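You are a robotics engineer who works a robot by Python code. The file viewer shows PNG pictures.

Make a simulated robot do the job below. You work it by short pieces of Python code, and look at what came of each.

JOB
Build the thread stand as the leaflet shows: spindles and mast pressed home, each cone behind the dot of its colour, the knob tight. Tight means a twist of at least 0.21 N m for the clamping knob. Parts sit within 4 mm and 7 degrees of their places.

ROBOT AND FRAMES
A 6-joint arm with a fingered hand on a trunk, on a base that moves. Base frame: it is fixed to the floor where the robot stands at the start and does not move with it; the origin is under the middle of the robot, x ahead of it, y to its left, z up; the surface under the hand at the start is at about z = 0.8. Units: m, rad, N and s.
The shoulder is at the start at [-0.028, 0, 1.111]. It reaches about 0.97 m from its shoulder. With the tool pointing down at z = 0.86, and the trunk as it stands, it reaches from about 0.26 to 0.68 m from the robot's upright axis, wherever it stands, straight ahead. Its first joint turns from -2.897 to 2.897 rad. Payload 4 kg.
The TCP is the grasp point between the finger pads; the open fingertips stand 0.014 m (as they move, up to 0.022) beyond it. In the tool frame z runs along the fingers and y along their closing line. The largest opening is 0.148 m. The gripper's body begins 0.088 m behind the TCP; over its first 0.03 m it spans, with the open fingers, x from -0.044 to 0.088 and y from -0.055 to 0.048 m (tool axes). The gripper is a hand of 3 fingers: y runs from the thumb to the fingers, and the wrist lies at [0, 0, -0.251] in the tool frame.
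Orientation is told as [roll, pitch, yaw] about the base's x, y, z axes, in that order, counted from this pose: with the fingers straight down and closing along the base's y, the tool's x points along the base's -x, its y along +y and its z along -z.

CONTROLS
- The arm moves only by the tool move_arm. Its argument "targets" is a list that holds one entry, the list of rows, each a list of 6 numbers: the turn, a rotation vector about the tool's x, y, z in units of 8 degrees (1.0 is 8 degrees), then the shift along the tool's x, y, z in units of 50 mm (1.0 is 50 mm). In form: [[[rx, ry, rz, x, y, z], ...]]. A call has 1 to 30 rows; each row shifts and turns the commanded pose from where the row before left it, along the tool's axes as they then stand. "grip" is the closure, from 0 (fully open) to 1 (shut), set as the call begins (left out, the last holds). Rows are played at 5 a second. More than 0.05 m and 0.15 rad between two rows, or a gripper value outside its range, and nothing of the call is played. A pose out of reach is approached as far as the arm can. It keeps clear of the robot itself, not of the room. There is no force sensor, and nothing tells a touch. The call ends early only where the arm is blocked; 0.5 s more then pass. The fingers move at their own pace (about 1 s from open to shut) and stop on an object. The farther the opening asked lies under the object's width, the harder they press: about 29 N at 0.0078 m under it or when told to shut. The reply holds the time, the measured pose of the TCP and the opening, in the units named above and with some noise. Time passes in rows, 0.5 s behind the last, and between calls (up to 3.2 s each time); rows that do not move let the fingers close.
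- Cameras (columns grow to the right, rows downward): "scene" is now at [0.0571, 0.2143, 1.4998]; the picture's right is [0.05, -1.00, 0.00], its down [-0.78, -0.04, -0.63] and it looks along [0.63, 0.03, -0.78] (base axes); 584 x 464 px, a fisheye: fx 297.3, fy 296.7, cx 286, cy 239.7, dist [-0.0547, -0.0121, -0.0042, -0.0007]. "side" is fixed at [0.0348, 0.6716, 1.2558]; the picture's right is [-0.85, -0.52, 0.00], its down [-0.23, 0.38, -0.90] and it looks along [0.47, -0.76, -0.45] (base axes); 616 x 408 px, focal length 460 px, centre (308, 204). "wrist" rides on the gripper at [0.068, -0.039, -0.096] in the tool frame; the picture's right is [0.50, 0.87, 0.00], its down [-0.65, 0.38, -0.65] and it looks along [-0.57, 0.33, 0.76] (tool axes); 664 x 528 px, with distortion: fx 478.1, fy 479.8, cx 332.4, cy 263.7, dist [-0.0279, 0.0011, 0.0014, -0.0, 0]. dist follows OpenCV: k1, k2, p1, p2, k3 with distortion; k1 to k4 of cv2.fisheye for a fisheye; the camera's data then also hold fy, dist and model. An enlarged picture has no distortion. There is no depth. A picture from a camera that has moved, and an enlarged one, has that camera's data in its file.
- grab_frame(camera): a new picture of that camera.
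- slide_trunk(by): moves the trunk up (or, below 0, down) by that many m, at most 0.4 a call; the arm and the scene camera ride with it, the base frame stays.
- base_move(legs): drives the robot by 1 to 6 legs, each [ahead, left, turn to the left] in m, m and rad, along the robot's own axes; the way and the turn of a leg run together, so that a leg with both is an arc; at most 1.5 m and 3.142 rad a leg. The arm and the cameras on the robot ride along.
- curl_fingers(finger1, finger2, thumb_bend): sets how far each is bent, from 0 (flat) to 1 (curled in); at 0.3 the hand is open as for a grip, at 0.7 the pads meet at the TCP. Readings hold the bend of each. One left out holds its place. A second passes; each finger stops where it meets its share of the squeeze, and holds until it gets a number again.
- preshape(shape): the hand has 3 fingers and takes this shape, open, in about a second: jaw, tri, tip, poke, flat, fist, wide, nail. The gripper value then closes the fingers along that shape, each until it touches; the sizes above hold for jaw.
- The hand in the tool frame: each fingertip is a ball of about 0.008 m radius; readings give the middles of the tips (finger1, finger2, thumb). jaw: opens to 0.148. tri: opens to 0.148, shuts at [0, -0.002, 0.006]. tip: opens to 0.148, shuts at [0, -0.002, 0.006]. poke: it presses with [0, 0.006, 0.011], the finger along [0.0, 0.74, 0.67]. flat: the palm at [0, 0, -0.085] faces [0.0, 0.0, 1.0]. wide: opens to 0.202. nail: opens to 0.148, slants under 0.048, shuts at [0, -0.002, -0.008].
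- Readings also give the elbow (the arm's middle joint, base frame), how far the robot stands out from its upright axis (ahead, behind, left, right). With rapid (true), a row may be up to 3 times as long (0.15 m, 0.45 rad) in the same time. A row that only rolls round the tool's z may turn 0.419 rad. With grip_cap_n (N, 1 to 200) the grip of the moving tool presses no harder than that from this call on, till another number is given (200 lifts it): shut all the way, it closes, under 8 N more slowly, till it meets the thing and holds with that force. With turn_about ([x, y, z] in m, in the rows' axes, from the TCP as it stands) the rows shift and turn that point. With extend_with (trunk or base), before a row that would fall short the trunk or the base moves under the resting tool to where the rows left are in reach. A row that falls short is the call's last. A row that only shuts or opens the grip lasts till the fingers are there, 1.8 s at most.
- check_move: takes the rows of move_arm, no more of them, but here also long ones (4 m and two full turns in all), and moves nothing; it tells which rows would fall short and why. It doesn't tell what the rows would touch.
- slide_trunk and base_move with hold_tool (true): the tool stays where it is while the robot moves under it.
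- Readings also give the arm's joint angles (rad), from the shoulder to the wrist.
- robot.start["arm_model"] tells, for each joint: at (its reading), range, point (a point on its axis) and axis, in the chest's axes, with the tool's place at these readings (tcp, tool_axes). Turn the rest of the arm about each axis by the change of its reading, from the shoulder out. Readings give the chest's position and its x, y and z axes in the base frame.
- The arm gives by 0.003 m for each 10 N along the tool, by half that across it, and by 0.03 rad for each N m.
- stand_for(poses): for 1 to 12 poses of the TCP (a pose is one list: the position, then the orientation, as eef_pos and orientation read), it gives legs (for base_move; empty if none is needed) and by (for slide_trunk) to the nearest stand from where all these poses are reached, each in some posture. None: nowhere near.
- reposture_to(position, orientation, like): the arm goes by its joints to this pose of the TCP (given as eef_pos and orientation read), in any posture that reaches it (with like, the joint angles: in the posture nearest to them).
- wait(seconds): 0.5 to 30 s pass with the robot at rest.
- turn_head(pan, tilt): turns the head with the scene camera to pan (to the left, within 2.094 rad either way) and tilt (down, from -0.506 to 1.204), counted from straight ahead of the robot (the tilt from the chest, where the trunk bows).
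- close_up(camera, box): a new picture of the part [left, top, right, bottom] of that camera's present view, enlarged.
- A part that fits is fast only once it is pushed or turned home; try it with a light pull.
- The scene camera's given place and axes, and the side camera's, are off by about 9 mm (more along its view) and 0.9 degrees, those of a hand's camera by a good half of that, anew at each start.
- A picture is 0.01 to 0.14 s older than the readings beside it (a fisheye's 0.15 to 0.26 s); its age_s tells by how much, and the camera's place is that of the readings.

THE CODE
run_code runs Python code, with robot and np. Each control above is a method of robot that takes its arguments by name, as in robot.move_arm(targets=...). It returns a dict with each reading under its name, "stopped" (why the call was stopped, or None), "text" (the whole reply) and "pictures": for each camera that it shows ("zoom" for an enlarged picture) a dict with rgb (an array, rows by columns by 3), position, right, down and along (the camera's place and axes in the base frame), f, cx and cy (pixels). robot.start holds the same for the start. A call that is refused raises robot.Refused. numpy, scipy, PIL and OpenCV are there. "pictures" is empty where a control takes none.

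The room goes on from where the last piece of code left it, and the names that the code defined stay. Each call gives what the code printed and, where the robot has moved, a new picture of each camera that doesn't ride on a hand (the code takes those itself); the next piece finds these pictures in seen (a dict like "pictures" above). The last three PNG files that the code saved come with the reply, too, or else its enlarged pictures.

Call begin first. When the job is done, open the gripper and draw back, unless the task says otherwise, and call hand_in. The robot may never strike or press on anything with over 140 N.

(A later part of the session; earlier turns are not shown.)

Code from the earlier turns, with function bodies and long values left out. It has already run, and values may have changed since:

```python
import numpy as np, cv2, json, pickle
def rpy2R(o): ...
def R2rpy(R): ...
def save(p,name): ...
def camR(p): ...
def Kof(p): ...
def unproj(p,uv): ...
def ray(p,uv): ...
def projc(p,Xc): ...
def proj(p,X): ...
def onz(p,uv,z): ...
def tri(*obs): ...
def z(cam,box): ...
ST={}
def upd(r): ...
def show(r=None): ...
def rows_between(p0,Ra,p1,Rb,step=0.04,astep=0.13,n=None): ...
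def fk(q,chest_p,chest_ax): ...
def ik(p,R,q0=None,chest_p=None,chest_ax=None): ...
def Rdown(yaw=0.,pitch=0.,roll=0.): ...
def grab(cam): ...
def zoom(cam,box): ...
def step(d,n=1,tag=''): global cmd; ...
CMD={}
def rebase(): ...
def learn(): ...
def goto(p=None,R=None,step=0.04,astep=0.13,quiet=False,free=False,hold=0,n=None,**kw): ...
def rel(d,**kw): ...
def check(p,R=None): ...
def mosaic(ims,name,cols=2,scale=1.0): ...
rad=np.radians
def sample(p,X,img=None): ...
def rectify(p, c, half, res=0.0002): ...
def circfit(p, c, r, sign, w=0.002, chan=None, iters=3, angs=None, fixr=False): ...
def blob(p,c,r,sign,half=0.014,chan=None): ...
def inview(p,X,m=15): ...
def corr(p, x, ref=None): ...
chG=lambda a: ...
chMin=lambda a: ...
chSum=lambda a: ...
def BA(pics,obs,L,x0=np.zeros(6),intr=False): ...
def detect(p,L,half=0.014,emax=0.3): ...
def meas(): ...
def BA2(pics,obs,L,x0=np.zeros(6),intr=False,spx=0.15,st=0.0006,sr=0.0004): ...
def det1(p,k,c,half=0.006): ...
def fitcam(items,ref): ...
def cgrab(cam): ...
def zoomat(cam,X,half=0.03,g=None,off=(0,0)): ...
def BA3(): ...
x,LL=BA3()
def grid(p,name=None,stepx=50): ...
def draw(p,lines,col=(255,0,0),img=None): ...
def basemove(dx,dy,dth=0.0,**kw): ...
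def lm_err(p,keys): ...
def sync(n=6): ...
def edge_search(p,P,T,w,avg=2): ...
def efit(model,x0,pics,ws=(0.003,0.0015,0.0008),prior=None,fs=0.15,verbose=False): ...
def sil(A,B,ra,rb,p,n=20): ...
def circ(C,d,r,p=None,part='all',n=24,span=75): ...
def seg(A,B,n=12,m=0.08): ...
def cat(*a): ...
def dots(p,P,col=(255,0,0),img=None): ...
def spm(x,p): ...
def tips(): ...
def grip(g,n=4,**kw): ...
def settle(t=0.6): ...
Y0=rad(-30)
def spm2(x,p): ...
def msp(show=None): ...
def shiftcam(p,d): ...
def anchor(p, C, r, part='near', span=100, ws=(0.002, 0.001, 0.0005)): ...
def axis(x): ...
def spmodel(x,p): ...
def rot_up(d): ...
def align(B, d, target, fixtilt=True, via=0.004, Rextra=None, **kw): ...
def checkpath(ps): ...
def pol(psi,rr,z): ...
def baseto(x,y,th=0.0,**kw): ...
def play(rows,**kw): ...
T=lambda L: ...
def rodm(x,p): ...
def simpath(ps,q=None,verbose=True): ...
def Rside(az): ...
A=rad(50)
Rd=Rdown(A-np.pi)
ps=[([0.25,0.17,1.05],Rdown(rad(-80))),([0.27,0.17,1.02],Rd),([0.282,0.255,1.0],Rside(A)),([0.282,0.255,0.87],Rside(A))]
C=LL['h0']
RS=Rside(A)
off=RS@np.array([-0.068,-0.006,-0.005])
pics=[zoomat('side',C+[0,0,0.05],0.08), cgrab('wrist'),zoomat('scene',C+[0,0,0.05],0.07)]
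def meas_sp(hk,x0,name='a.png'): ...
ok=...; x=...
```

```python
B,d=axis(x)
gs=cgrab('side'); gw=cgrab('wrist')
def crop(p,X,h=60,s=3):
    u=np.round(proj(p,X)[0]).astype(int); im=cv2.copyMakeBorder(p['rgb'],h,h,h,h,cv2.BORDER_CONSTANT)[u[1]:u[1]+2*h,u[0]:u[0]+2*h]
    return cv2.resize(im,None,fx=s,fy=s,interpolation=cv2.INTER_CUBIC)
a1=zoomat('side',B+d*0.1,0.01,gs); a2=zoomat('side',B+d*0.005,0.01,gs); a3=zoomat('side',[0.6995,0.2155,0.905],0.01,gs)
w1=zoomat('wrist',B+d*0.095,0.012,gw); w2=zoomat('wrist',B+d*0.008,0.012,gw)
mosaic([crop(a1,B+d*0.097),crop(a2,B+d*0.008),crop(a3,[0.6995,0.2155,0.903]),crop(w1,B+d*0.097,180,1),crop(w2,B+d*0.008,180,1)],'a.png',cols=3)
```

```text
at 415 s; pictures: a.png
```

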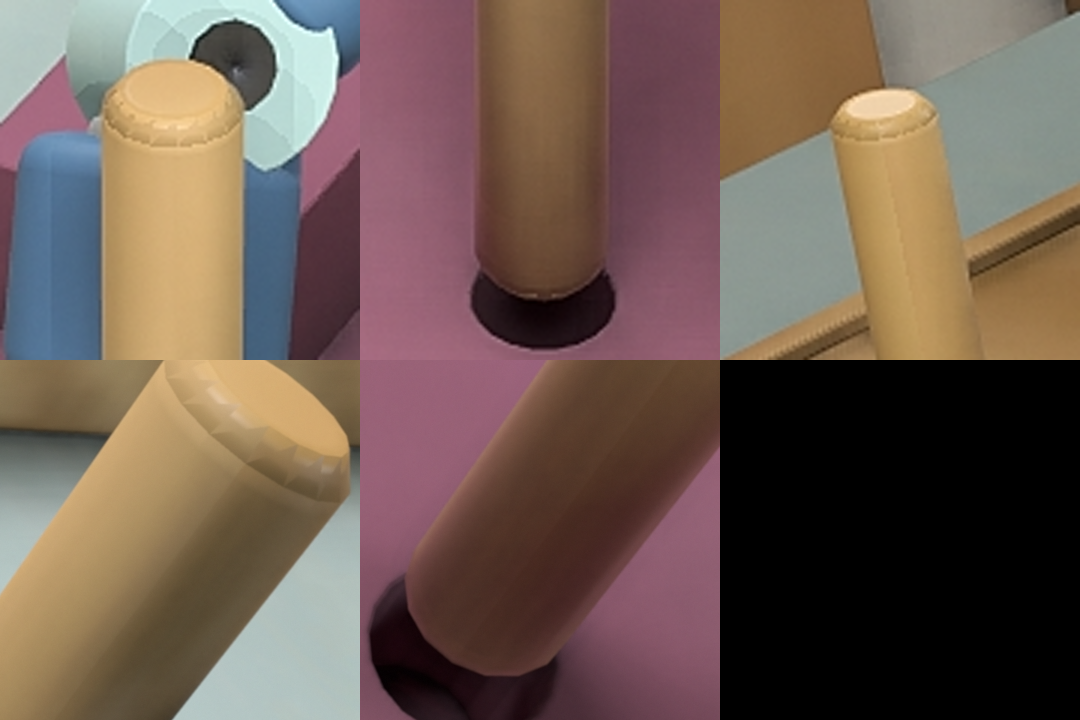

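```python
e=C-B
rel([e[0],e[1],-0.002],step=0.002); rel([0,0,-0.008],step=0.002); settle(); print(tips())
def spmodel_in(x,p,z0=0.8215,z1=0.865):
    return sil([x[0]+x[2]*(z0-0.817),x[1]+x[3]*(z0-0.817),z0],[x[0]+x[2]*(z1-0.817),x[1]+x[3]*(z1-0.817),z1],0.00495,0.00495,p,20)
def top_z(p,xy,z0,d=(0,0,1)):
    m=lambda v,pp: circ([xy[0]+v[1],xy[1]+v[2],v[0]],d,0.0037,pp,'far',14,70)
    v,info=efit(m,[z0,0,0],[p],ws=(0.004,0.001),prior=lambda v:[v[1]*1e5,v[2]*1e5]); return v[0],info
def meas_in(hk,ztop,name='a.png',cams=('side','wrist')):
    C=LL[hk]; pics=[zoomat(c,C+[0,0,0.045],0.058) for c in cams]
    x,info=efit(spmodel_in,[C[0],C[1],0,0],pics,ws=(0.003,0.0015,0.0006),fs=0.08)
    xy=x[:2]+x[2:]*(ztop-0.817); zt,i2=top_z(pics[0],xy,ztop)
    print('at plate mm',np.round((x[:2]-C[:2])*1000,2),'tilt',np.round(np.degrees(x[2:]),2),info,'top z',round(zt,4),i2)
    mosaic([dots(p,np.r_[spmodel_in(x,p)[0],circ([xy[0],xy[1],zt],[0,0,1],0.0037,p,'far',8,70)[0]]) for p in pics],name)
    return x,zt
meas_in('h0',0.817-0.006+0.104)
```

```text
goto [0.2902 0.2531 0.8845] err mm [-0.5 -0.1  1.7] ang [-0.    -0.002 -0.005] open 0.0067
goto [0.2902 0.2531 0.8765] err mm [-0.   0.2 -0.7] ang [ 0.002 -0.001 -0.004] open 0.0067
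[[ 0.0073  0.0052 -0.0086]
 [-0.0066  0.0039 -0.0076]
 [ 0.0001 -0.0157 -0.0083]]
at plate mm [-0.56  0.6 ] tilt [0.57 0.1 ] [(38, 40, 0.87), (39, 40, 0.82)] top z 0.9155 [(14, 14, 0.93)]
at 417 s; pictures: scene, side, a.png
```

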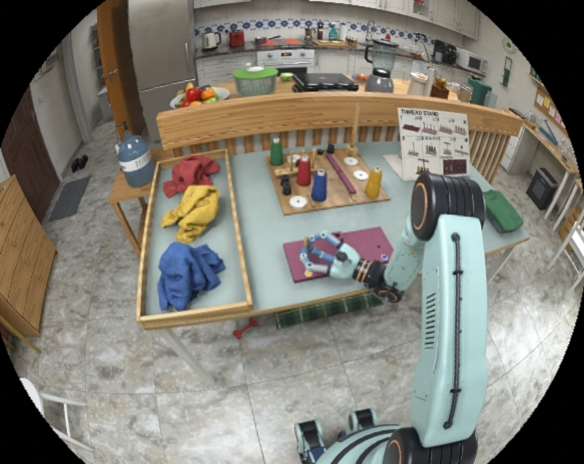

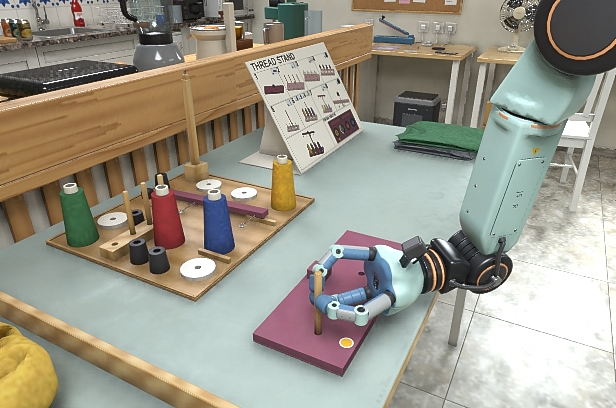

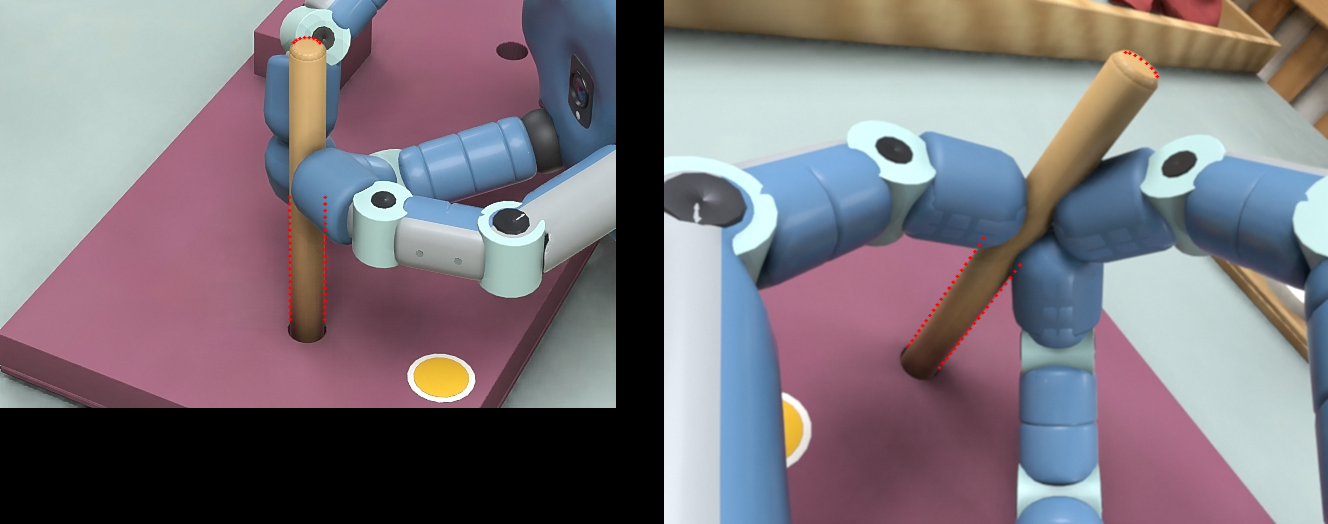

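```python
upd(robot.curl_fingers(thumb_bend=0.45)); print(tips()); w1=zoomat('side',C+[0,0,0.045],0.058)
R=CMD['R']; rel(R@np.array([0,0.008,0])+[0,0,0.003],step=0.003); settle(); w2=zoomat('side',C+[0,0,0.045],0.058); print(tips())
mosaic([w1,w2],'a.png')
```

```text
[[ 0.0069  0.0052 -0.0068]
 [-0.0071  0.0055 -0.0093]
 [-0.0001 -0.0299 -0.0026]]
goto [0.2963 0.248  0.8796] err mm [ 0.8  0.6 -0.4] ang [ 0.003 -0.    -0.006] open 0.0293
[[ 0.0069  0.0052 -0.0068]
 [-0.0071  0.0055 -0.0093]
 [-0.0005 -0.0402 -0.0015]]
at 420 s; pictures: scene, side, a.png
```

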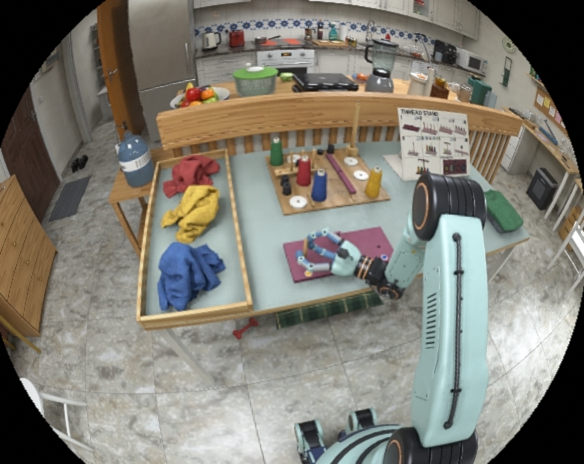

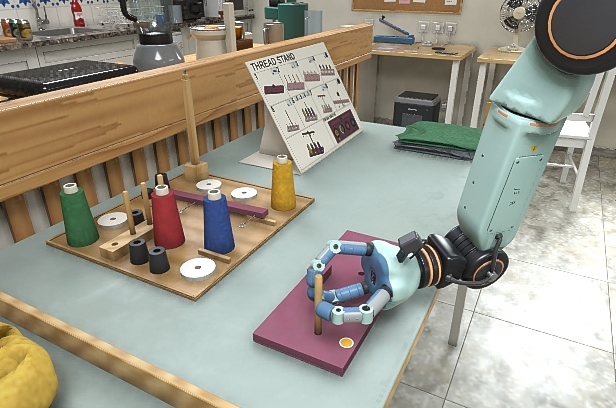

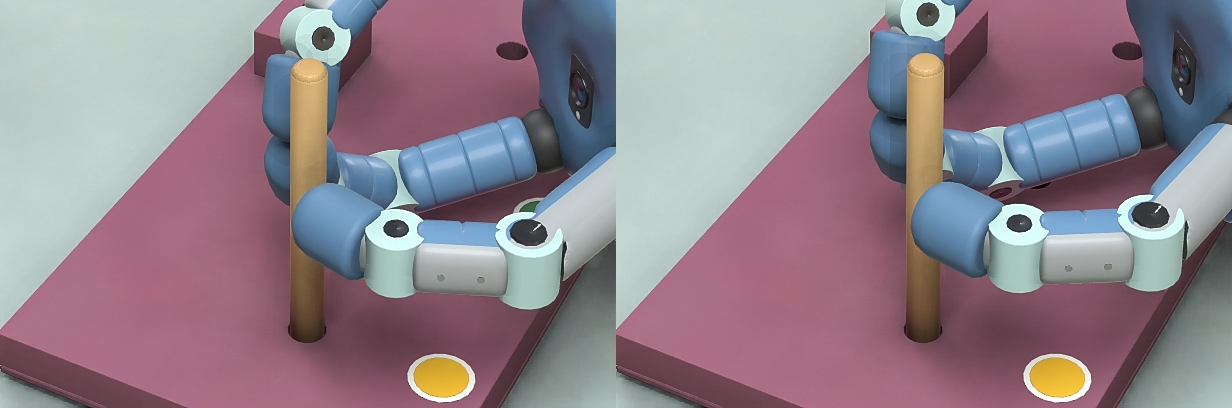

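```python
rel(R@np.array([0,0.002,-0.03])+[0,0,0.01],step=0.008); rel(R@np.array([0,0,-0.02])+[0,0,0.10],step=0.03)
goto([0.27,0.17,1.04],Rd,step=0.03); goto([0.15,0.17,1.14],Rdown(rad(-30)))
upd(robot.preshape(shape='tri'))
r=upd(robot.slide_trunk(by=-0.08)); settle(); rebase(); print(r['trunk travel left (down, up)'])
baseto(-0.02,0.145); baseto(0.064,0.145); upd(robot.turn_head(pan=0,tilt=0.95)); sync()
goto([0.36,0.2,1.0],Rdown(rad(-30))); settle()
def meas_in1(hk,ztop,name='a.png'):
    C=LL[hk]; p=zoomat('side',C+[0,0,0.05],0.058); v=np.cross([0,0,1],C-p['position']); v/=np.linalg.norm(v)
    m=lambda s,pp: spmodel_in([C[0]+v[0]*s[0],C[1]+v[1]*s[0],v[0]*s[1],v[1]*s[1]],pp,0.8215,0.90)
    s,info=efit(m,[0,0],[p],ws=(0.003,0.0015,0.0006),fs=0.08)
    xy=C[:2]+v[:2]*(s[0]+s[1]*(ztop-0.817)); zt,i2=top_z(p,xy,ztop)
    print(hk,'lateral mm',round(s[0]*1000,2),'tilt',round(np.degrees(s[1]),2),info,'top z',round(zt,5),i2)
    if name: save(dots(p,np.r_[m(s,p)[0],circ([xy[0],xy[1],zt],[0,0,1],0.0037,p,'far',8,70)[0]]),name)
    return zt
meas_in1('h0',0.9085)
p=zoomat('side',[0.6995,0.2155,0.905],0.01); print('rack top',top_z(p,[0.6995,0.2155],0.911))
```

```text
goto [0.2786 0.2237 0.89  ] err mm [ 1.2 -1.   0. ] ang [ 0.002 -0.    -0.004] open 0.0305
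goto [0.2657 0.2084 0.9902] err mm [-0.4  1.  -1.1] ang [ 0.001  0.001 -0.006] open 0.0305
goto [0.27 0.17 1.04] err mm [ 0.7 -1.   0.2] ang [-0.003 -0.004 -0.001] open 0.0305
goto [0.15 0.17 1.14] err mm [ 0.3  0.4 -0.7] ang [ 0.    -0.001 -0.005] open 0.0305
[-0.14, 0.177]
base [-0.0252, 0.1478, -0.006] None tcp [0.3733 0.1207 1.0595] [0.002, -0.004, -0.52] elbow [0.0275, 0.1417, 1.3563]
base [0.0598, 0.141, -0.007] None tcp [0.4634 0.1189 1.0581] [0.002, -0.004, -0.52] elbow [0.1182, 0.1448, 1.3521]
sync mm [ 1.3 -0.2  0.9] sd [1.  0.8 0.7] rot [0. 0. 0.]
goto [0.36 0.2  1.  ] err mm [-1.9  0.1  0.5] ang [-0.003 -0.005  0.002] open 0.1474
h0 lateral mm 0.01 tilt -0.01 [(40, 40, 0.93)] top z 0.91015 [(14, 14, 1.0)]
rack top (np.float64(0.91132724263335), [(14, 14, 0.79)])
at 443 s; pictures: scene, side, a.png
```

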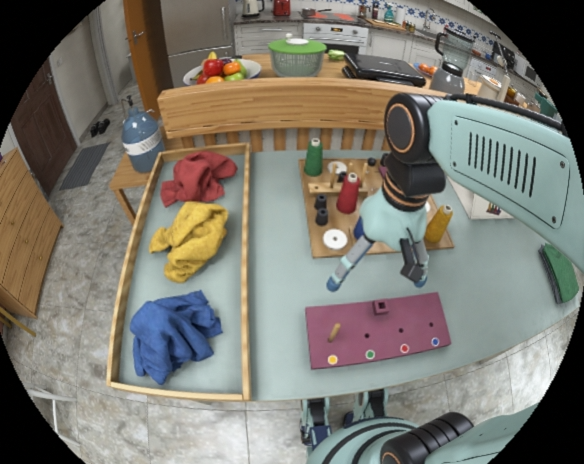

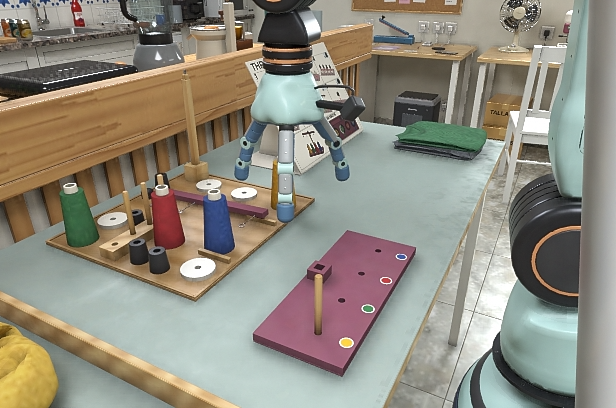

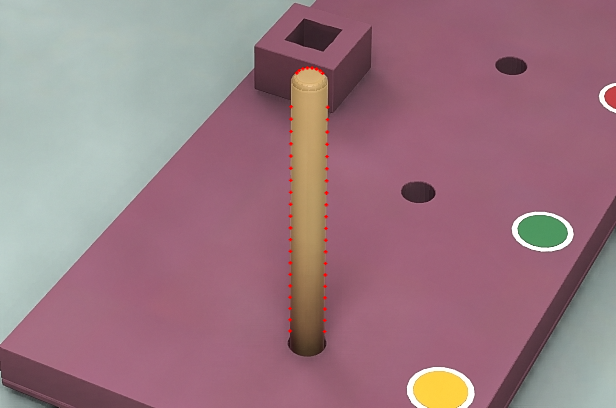

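```python
def rack_meas(c,name='a.png',lean=(0,0)):
    pics=[zoomat('side',[c[0],c[1],0.87],0.05), zoomat('wrist',[c[0],c[1],0.87],0.05)]
    m=lambda x,p: cat(sil([x[0],x[1],0.832],[x[0]+x[2]*0.036,x[1]+x[3]*0.036,0.868],0.00495,0.00495,p,16), sil([x[0]+x[2]*0.068,x[1]+x[3]*0.068,0.900],[x[0]+x[2]*0.076,x[1]+x[3]*0.076,0.908],0.00495,0.00495,p,6))
    x,info=efit(m,[c[0],c[1],lean[0],lean[1]],pics,ws=(0.003,0.0015,0.0006)); print('rack',x[:2],'lean deg',np.round(np.degrees(x[2:]),2),info,'tcp',ST['p'])
    if name: mosaic([dots(p,m(x,p)[0]) for p in pics],name)
    return x
grip(0.82,8)
c=np.array([0.6995,0.2150]); OFFG=Rdown(Y0)@np.array([0,0.001,0])
goto([0.62,0.24,0.97],Rdown(Y0),step=0.04); goto([c[0]-OFFG[0],c[1]-OFFG[1],0.94],step=0.02); settle()
x=rack_meas(c,'b.png'); c=x[:2]+(CMD['p']-ST['p'])[:2]*0.5
goto([c[0]-OFFG[0],c[1]-OFFG[1],0.895],step=0.012); settle()
grip(1.0,10,grip_cap_n=6); x=rack_meas(c)
for i in range(3): settle(5); print(ST['r']['opening'],tips().tolist()); rack_meas(x[:2],'a.png',x[2:])
```

```text
grip 0.82 open 0.0269 bend [0.63, 0.63, 0.62] tips [[0.0175, 0.0116, 0.0064], [-0.0183, 0.0113, 0.0059], [-0.0005, -0.0206, 0.006]]
goto [0.62 0.24 0.97] err mm [-0.6 -3.2 -2.5] ang [0.002 0.003 0.001] open 0.0269
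goto [0.699  0.2141 0.94  ] err mm [-0.1 -0.9 -1.4] ang [0.002 0.001 0.001] open 0.0269
rack [0.7013 0.215 ] lean deg [-0.14  0.01] [(44, 44, 0.93), (44, 44, 0.91)] tcp [0.6992 0.2132 0.9382]
goto [0.7007 0.2146 0.895 ] err mm [-0.6  0.4 -0.1] ang [0.001 0.002 0.002] open 0.0269
grip 1.0 open 0.0076 bend [0.69, 0.69, 0.68] tips [[0.0084, 0.0047, 0.0055], [-0.0097, 0.0046, 0.0055], [-0.0008, -0.0108, 0.0053]]
rack [0.7004 0.2164] lean deg [-0.79 -1.12] [(44, 44, 0.98), (44, 44, 0.82)] tcp [0.7    0.2151 0.8946]
0.0067 [[0.0084, 0.0047, 0.0055], [-0.0105, 0.0067, 0.006], [-0.0008, -0.0108, 0.0053]]
rack [0.6987 0.2158] lean deg [ 0.93 -0.28] [(44, 44, 0.95), (44, 44, 0.7)] tcp [0.7    0.2151 0.8946]
0.0073 [[0.0084, 0.0047, 0.0055], [-0.0106, 0.0045, 0.0049], [-0.0008, -0.0108, 0.0053]]
rack [0.6998 0.2154] lean deg [-0.11 -0.13] [(44, 44, 0.95), (43, 44, 0.65)] tcp [0.7    0.2151 0.8946]
0.0071 [[0.0084, 0.0047, 0.0055], [-0.0096, 0.0046, 0.0063], [-0.0008, -0.0108, 0.0053]]
rack [0.6986 0.2159] lean deg [ 0.99 -0.4 ] [(44, 44, 0.95), (44, 44, 0.66)] tcp [0.7    0.2151 0.8946]
at 471 s; pictures: scene, side, b.png, a.png
```

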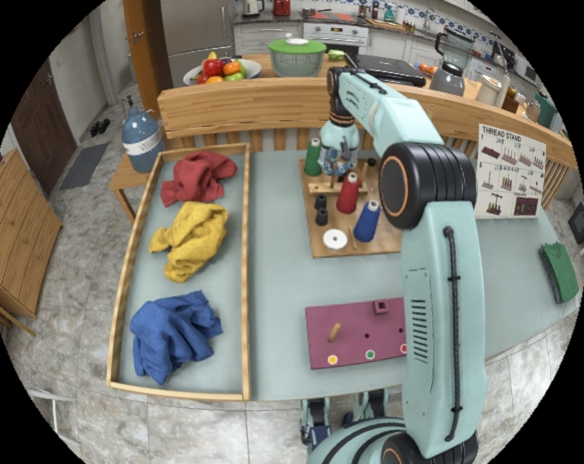

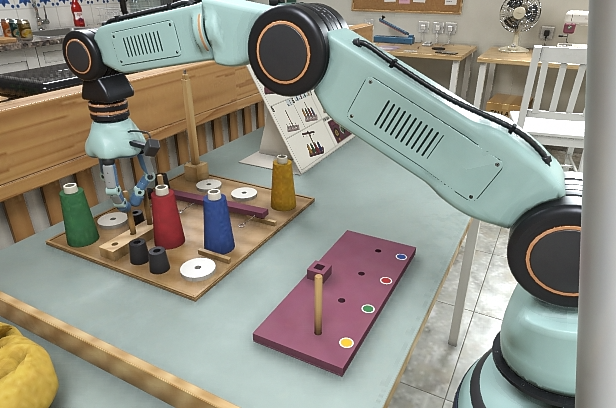

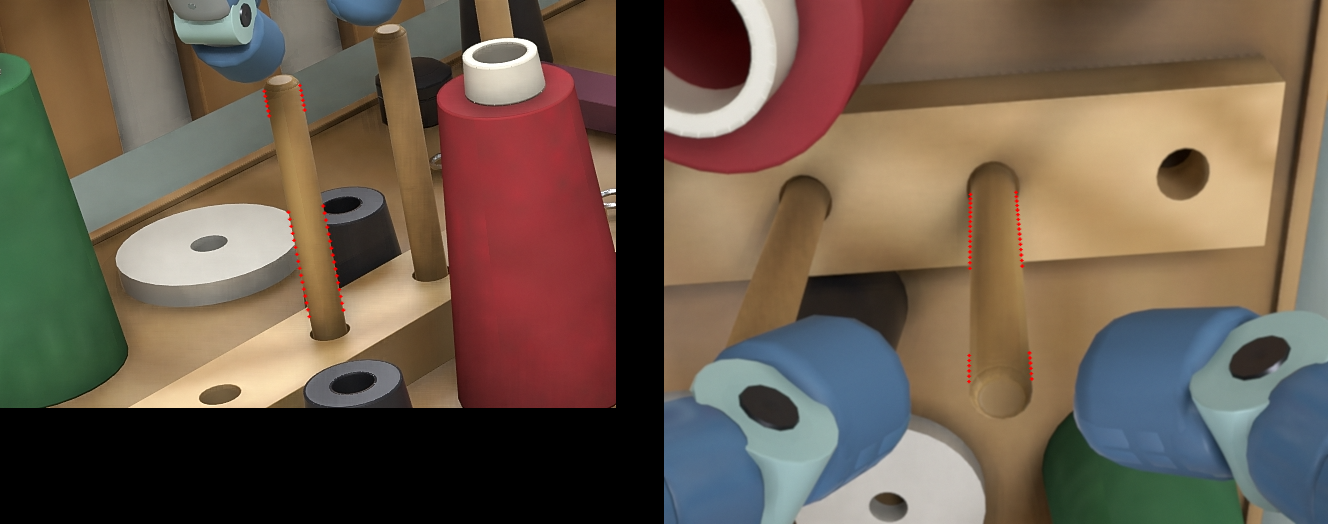

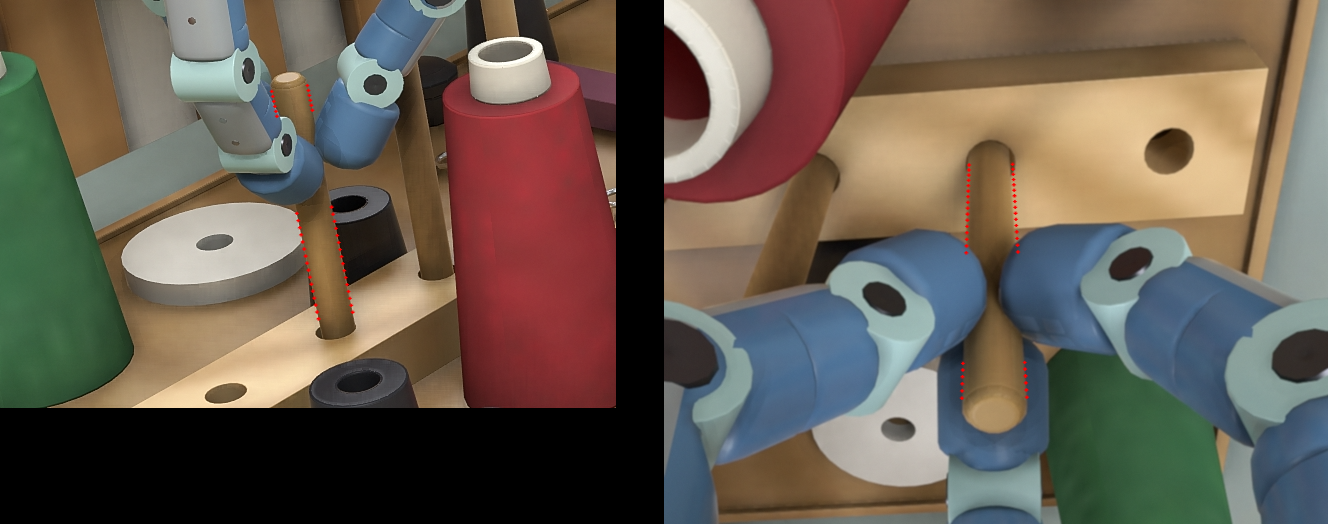

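```python
def watch(n=6,dt=0.5):
    for i in range(n):
        settle(dt); p=zoomat('side',[c[0],c[1],0.87],0.05,gs)
        v=np.cross([0,0,1],np.r_[c,0.87]-p['position']); v/=np.linalg.norm(v)
        m=lambda s,pp: cat(*[sil(np.r_[c,za]+v*(s[0]+s[1]*(za-0.888)),np.r_[c,zb]+v*(s[0]+s[1]*(zb-0.888)),0.00495,0.00495,pp,nn) for za,zb,nn in [(0.832,0.866,16),(0.901,0.908,6)]])
        s,info=efit(m,[0,0],[p],ws=(0.003,0.001,0.0005),fs=0.08)
        zt,_=top_z(p,c+v[:2]*(s[0]+s[1]*0.023),0.911)
        print(' lat',round(s[0]*1000,2),'lean',round(np.degrees(s[1]),2),'top',round(zt,4),info,ST['r']['opening'],tips().tolist())
gs=cgrab('side')
print('cap6'); watch()
grip(1.0,2,grip_cap_n=10); watch()
```

```text
cap6
 lat -0.9 lean 0.2 top 0.9111 [(44, 44, 0.98)] 0.0071 [[0.0084, 0.0047, 0.0055], [-0.0096, 0.0046, 0.0063], [-0.0008, -0.0108, 0.0053]]
 lat -0.9 lean 0.21 top 0.9111 [(44, 44, 0.98)] 0.0071 [[0.0084, 0.0047, 0.0055], [-0.0096, 0.0046, 0.0063], [-0.0008, -0.0108, 0.0053]]
 lat -0.89 lean 0.21 top 0.911 [(44, 44, 0.98)] 0.0071 [[0.0084, 0.0047, 0.0055], [-0.0096, 0.0046, 0.0063], [-0.0008, -0.0108, 0.0053]]
 lat -0.85 lean 0.22 top 0.9108 [(44, 44, 0.98)] 0.006 [[0.0084, 0.0047, 0.0055], [-0.0096, 0.0046, 0.0063], [-0.0008, -0.0108, 0.0053]]
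 lat -0.86 lean 0.19 top 0.9108 [(44, 44, 0.98)] 0.006 [[0.0084, 0.0047, 0.0055], [-0.0096, 0.0046, 0.0063], [-0.0008, -0.0108, 0.0053]]
 lat -0.87 lean 0.19 top 0.9108 [(44, 44, 0.98)] 0.006 [[0.0084, 0.0047, 0.0055], [-0.0096, 0.0046, 0.0063], [-0.0008, -0.0108, 0.0053]]
grip 1.0 open 0.0066 bend [0.69, 0.69, 0.68] tips [[0.0077, 0.0051, 0.0061], [-0.0101, 0.0046, 0.0042], [0.0005, -0.01, 0.0047]]
 lat -0.92 lean 0.09 top 0.9111 [(44, 44, 0.98)] 0.0066 [[0.0077, 0.0051, 0.0061], [-0.0101, 0.0046, 0.0042], [0.0005, -0.01, 0.0047]]
 lat -0.93 lean 0.09 top 0.9111 [(44, 44, 0.98)] 0.0066 [[0.0077, 0.0051, 0.0061], [-0.0101, 0.0046, 0.0042], [0.0005, -0.01, 0.0047]]
 lat -0.93 lean 0.08 top 0.9111 [(44, 44, 0.98)] 0.0066 [[0.0077, 0.0051, 0.0061], [-0.0101, 0.0046, 0.0042], [0.0005, -0.01, 0.0047]]
 lat -0.93 lean 0.09 top 0.9111 [(44, 44, 0.98)] 0.0066 [[0.0077, 0.0051, 0.0061], [-0.0101, 0.0046, 0.0042], [0.0005, -0.01, 0.0047]]
 lat -0.92 lean 0.09 top 0.9112 [(44, 44, 0.98)] 0.0066 [[0.0077, 0.0051, 0.0061], [-0.0101, 0.0046, 0.0042], [0.0005, -0.01, 0.0047]]
 lat -0.93 lean 0.08 top 0.9111 [(44, 44, 0.98)] 0.0066 [[0.0077, 0.0051, 0.0061], [-0.0101, 0.0046, 0.0042], [0.0005, -0.01, 0.0047]]
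at 478 s; pictures: scene, side, 880_zoom.png, 882_zoom.png, 884_zoom.png
```

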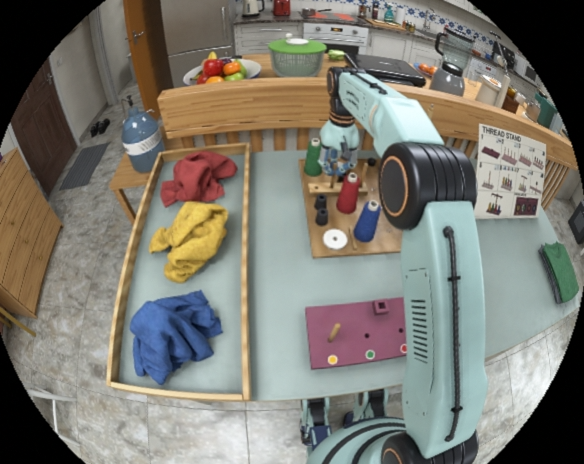

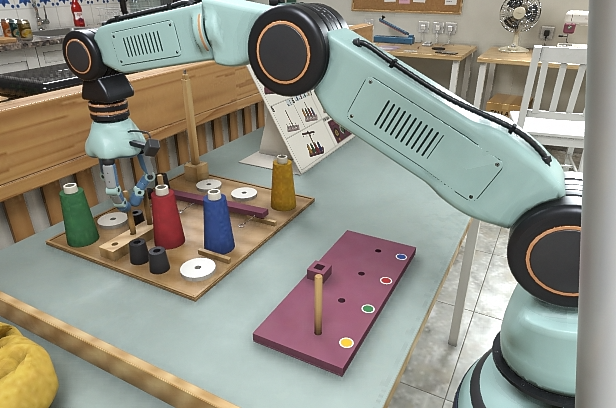

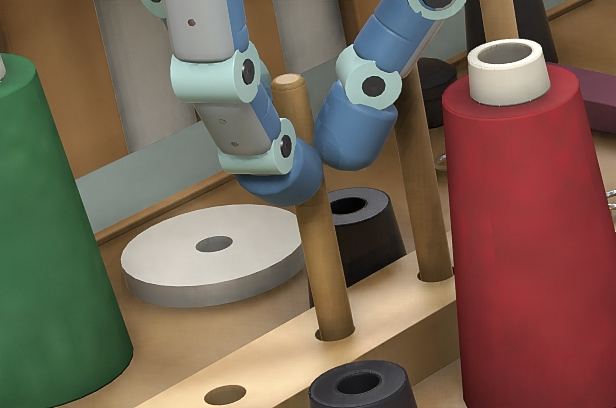

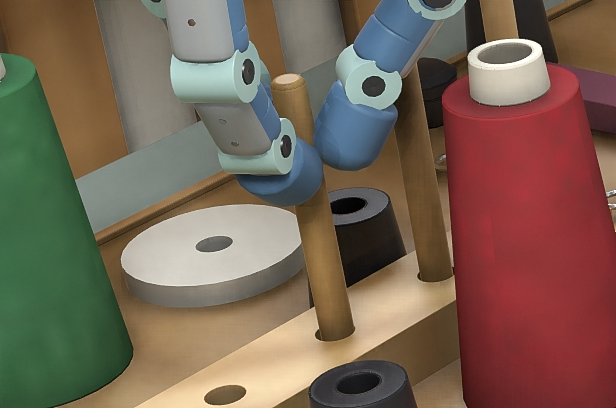

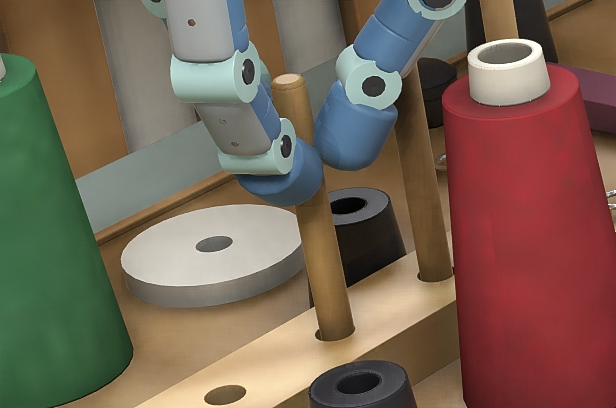

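```python
def held_ok(lo=0.004):
    t=tips(); print('open',ST['r']['opening'],t.tolist()); return ST['r']['opening']>lo
def carry_sp(hk):
    C=LL[hk]
    rel([0,0,0.03],step=0.008,grip=1.0,grip_cap_n=8,quiet=True); rel([0,0,0.033],step=0.02,quiet=True)
    goto([0.697,0.26,0.958],step=0.025,quiet=True); goto([0.47,0.26,0.96],step=0.035,quiet=True)
    if not held_ok(): return None,False
    goto([0.39,C[1]+0.01,0.96],Rdown(rad(-10)),step=0.03,quiet=True); goto([C[0],C[1],0.94],step=0.025,quiet=True)
    goto([C[0],C[1],0.919],step=0.012); settle()
    if not held_ok(): return None,False
    x,ok=meas_sp(hk,[C[0],C[1],C[2]+0.013,0,0],'b.png')
    if not ok: return x,False
    align(*axis(x),C+[0,0,0.004])
    return meas_sp(hk,[C[0],C[1],C[2]+0.004,0,0])
x,ok=carry_sp('h1')
```

```text
open 0.0068 [[0.0088, 0.005, 0.0054], [-0.0101, 0.0046, 0.0042], [0.0005, -0.01, 0.0047]]
goto [0.2872 0.1772 0.919 ] err mm [-0.8 -0.9  0.9] ang [-0.003  0.002  0.001] open 0.0068
open 0.0068 [[0.0088, 0.005, 0.0054], [-0.0101, 0.0046, 0.0042], [0.0005, -0.01, 0.0047]]
bottom-hole mm [ 1.56 -0.48 15.63] tilt deg [-0.75  0.5 ] [(50, 50, 0.84), (50, 50, 1.0)] anchor [([-0.04, 0.05], 1.0), ([-0.3, -0.16], 1.0)] GOOD
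bottom-hole mm [-0.36  0.42  3.63] tilt deg [-0.18 -0.31] [(50, 50, 0.94), (50, 50, 1.0)] anchor [([-0.03, 0.02], 1.0), ([-0.46, -0.3], 0.97)] GOOD
at 488 s; pictures: scene, side, b.png, a.png
```

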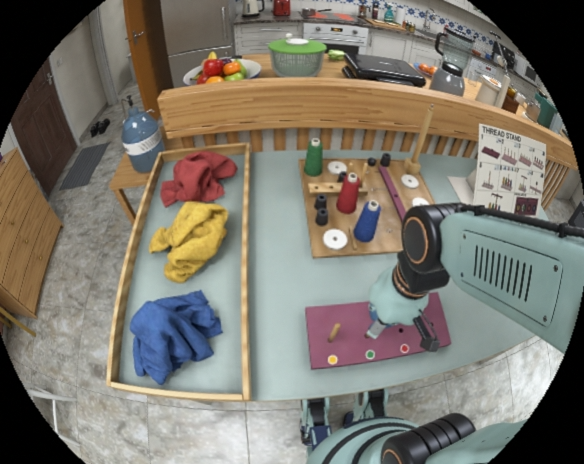

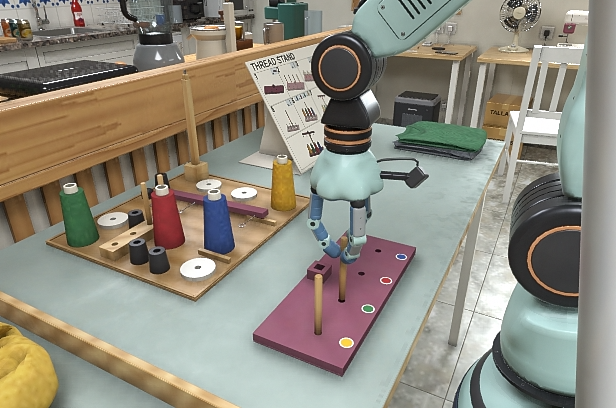

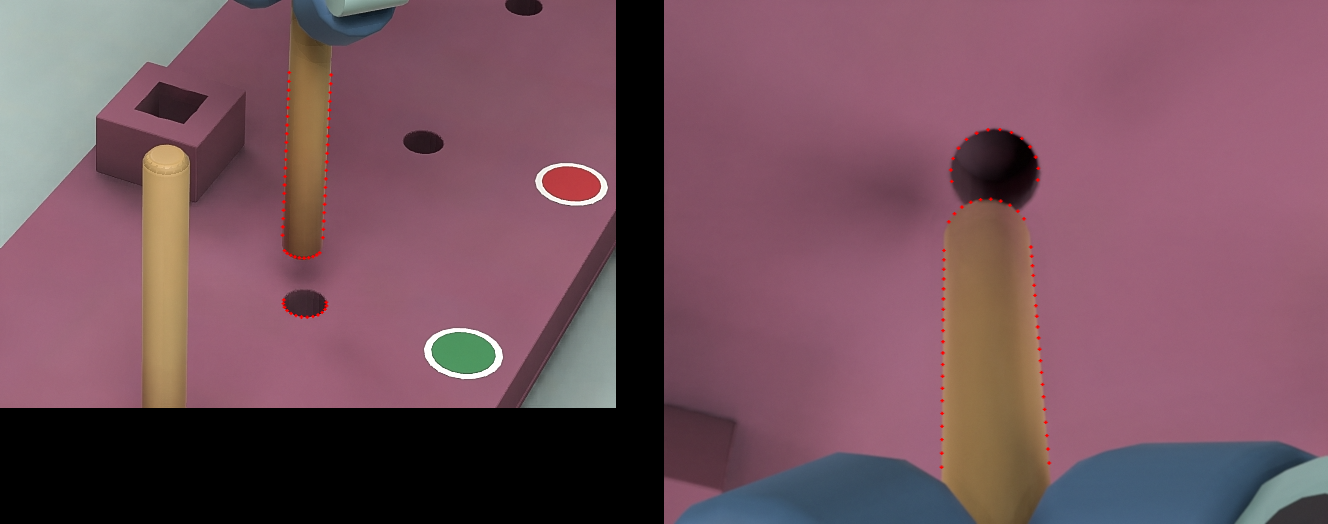

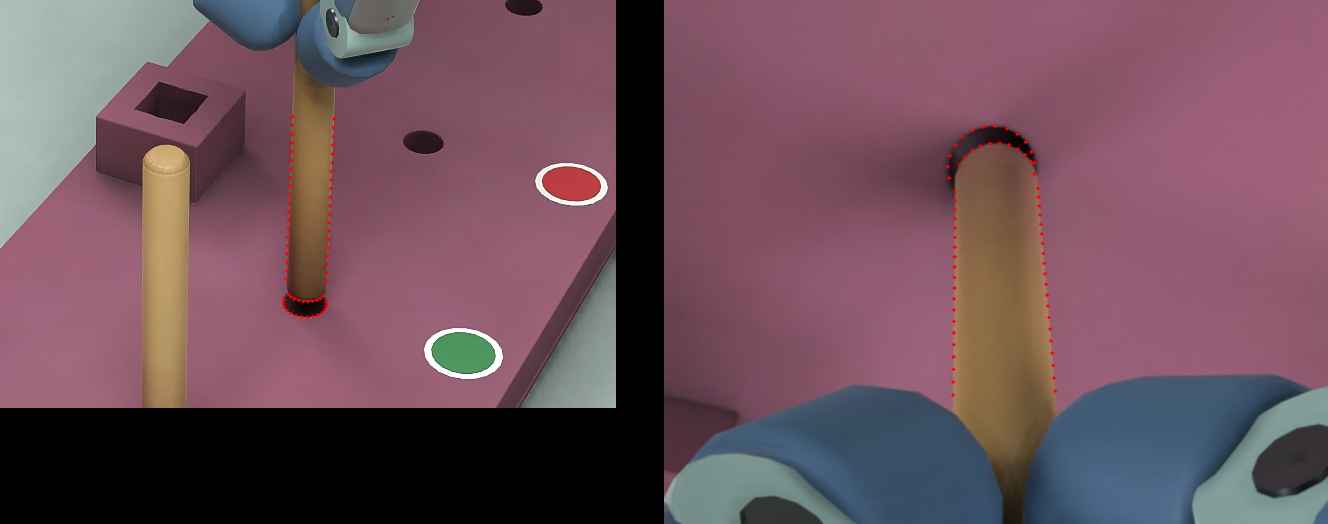

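```python
def insert_sp(hk,x,depth=0.012):
    C=LL[hk]; B,d=axis(x); e=C-B
    rel([e[0]*0.7,e[1]*0.7,e[2]+0.001],step=0.002,quiet=True); rel([0,0,-0.001-depth],step=0.002); settle(); held_ok()
    return meas_in(hk,0.817-depth+0.1035)
x,zt=insert_sp('h1',x)
```

```text
goto [0.287  0.1766 0.8918] err mm [0.1 0.4 1. ] ang [ 0.003 -0.001 -0.001] open 0.0068
open 0.0068 [[0.0088, 0.005, 0.0054], [-0.0101, 0.0046, 0.0042], [0.0005, -0.01, 0.0047]]
at plate mm [-0.37  0.05] tilt [ 0.3  -0.09] [(40, 40, 0.88), (38, 40, 0.97)] top z 0.9102 [(14, 14, 0.86)]
at 491 s; pictures: scene, side, a.png
```

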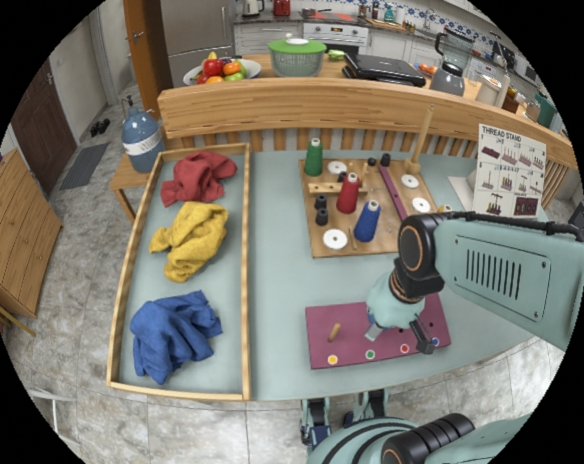

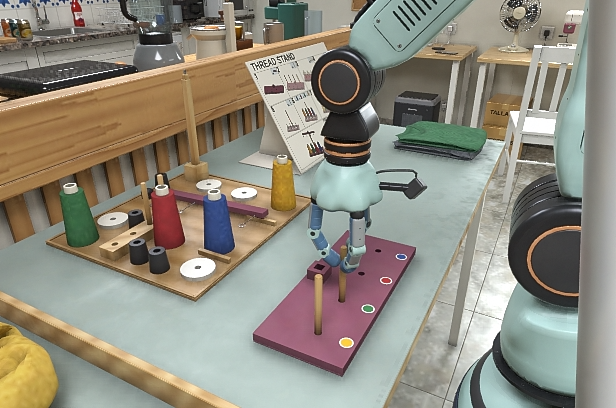

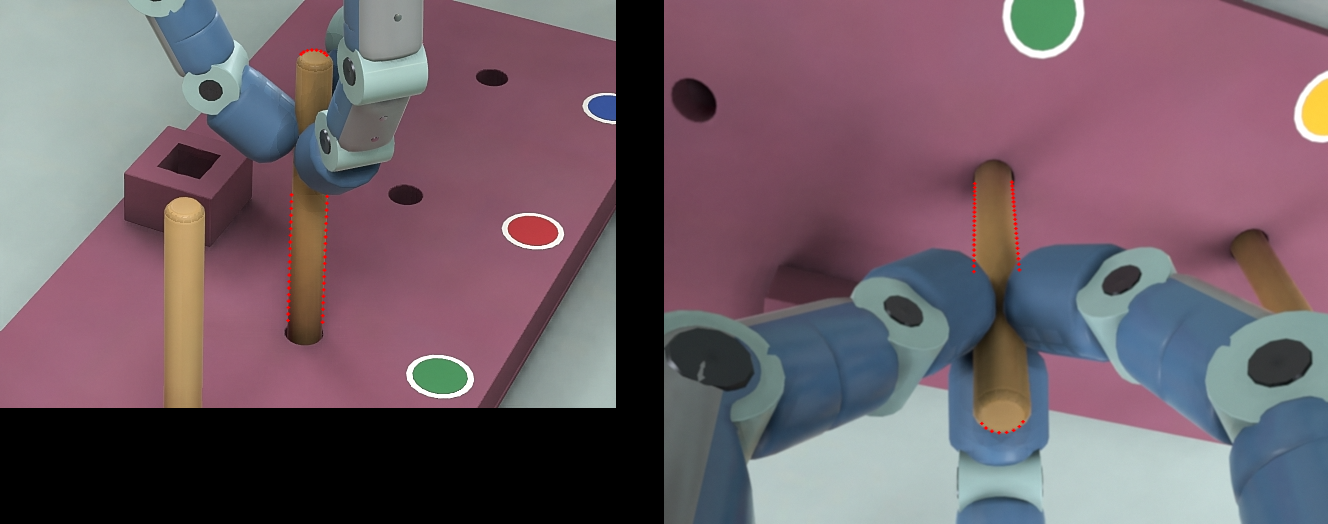

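```python
def release_sp():
    grip(0.82,6); rel([0,0,0.04],step=0.015,quiet=True); rel([0.05,0,0.04],quiet=True)
def pick_sp(c):
    c=np.array(c)
    goto([0.55,c[1]+0.02,0.98],Rdown(Y0),step=0.04,quiet=True); goto([0.66,c[1],0.965],quiet=True); goto([c[0]-OFFG[0],c[1]-OFFG[1],0.94],step=0.02); settle()
    p=zoomat('wrist',[c[0],c[1],0.87],0.05)
    goto([c[0]-OFFG[0],c[1]-OFFG[1],0.895],step=0.012); settle()
    grip(1.0,10,grip_cap_n=8); rack_meas(c)
release_sp(); meas_in1('h1',0.910,None)
pick_sp([0.7022,0.1738])
```

```text
grip 0.82 open 0.0286 bend [0.63, 0.63, 0.62] tips [[0.0191, 0.0114, 0.0059], [-0.018, 0.0103, 0.0046], [-0.0001, -0.021, 0.0055]]
h1 lateral mm -0.04 tilt -0.04 [(40, 40, 0.93)] top z 0.91009 [(14, 14, 1.0)]
goto [0.7017 0.1729 0.94  ] err mm [-2.8 -0.6 -0.3] ang [-0.003  0.002  0.001] open 0.0286
goto [0.7017 0.1729 0.895 ] err mm [-1.3 -0.7 -1.7] ang [-0.003  0.002  0.003] open 0.0286
grip 1.0 open 0.0056 bend [0.69, 0.69, 0.68] tips [[0.0095, 0.005, 0.0064], [-0.0091, 0.0058, 0.0054], [0.0004, -0.0093, 0.0058]]
rack [0.7024 0.174 ] lean deg [-2.03 -0.57] [(44, 44, 0.93), (39, 44, 0.64)] tcp [0.7006 0.1721 0.8935]
at 504 s; pictures: scene, side, a.png
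```

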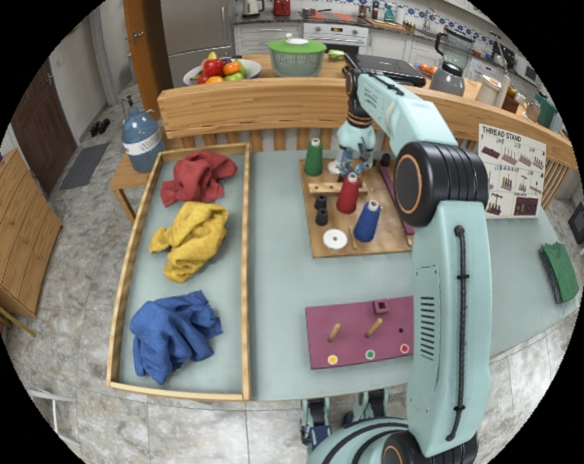

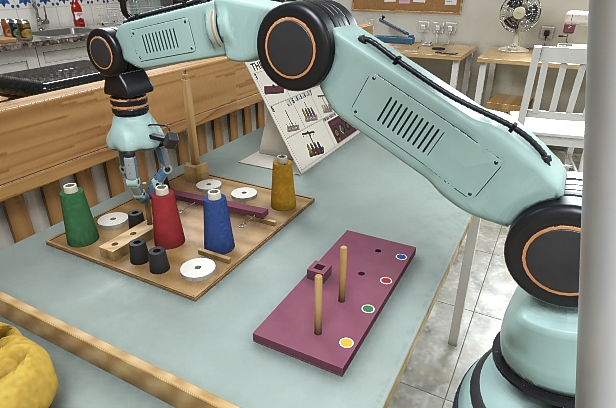

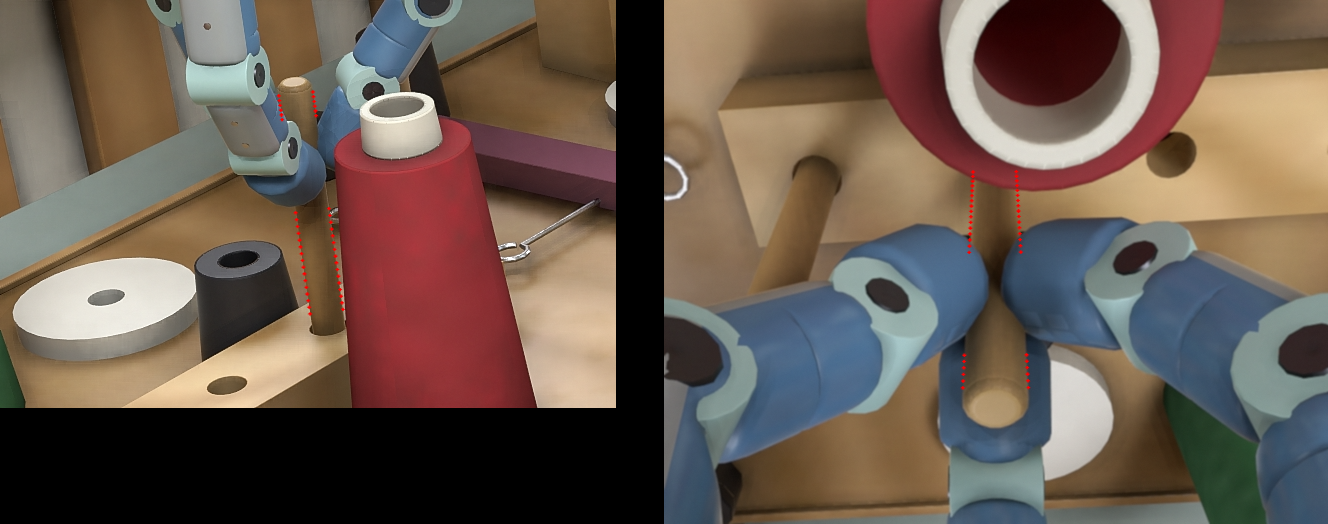

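```python
x,ok=carry_sp('h2')
```

```text
open 0.0056 [[0.009, 0.0057, 0.0057], [-0.0091, 0.0058, 0.0054], [0.0004, -0.0093, 0.0058]]
goto [0.2921 0.0994 0.919 ] err mm [-1.2 -1.4  0.3] ang [-0.002  0.003  0.001] open 0.0062
open 0.0062 [[0.009, 0.005, 0.0058], [-0.0091, 0.0058, 0.0054], [0.0, -0.0099, 0.0051]]
bottom-hole mm [ 0.73  0.56 15.77] tilt deg [-1.6  -0.25] [(50, 50, 0.8), (50, 50, 1.0)] anchor [([0.02, 0.01], 1.0), ([-0.45, 0.3], 1.0)] GOOD
bottom-hole mm [0.56 0.64 3.82] tilt deg [-0.12 -0.35] [(50, 50, 0.9), (50, 50, 1.0)] anchor [([0.02, -0.01], 1.0), ([-0.58, -1.1], 0.93)] GOOD
at 515 s; pictures: scene, side, b.png, a.png
```

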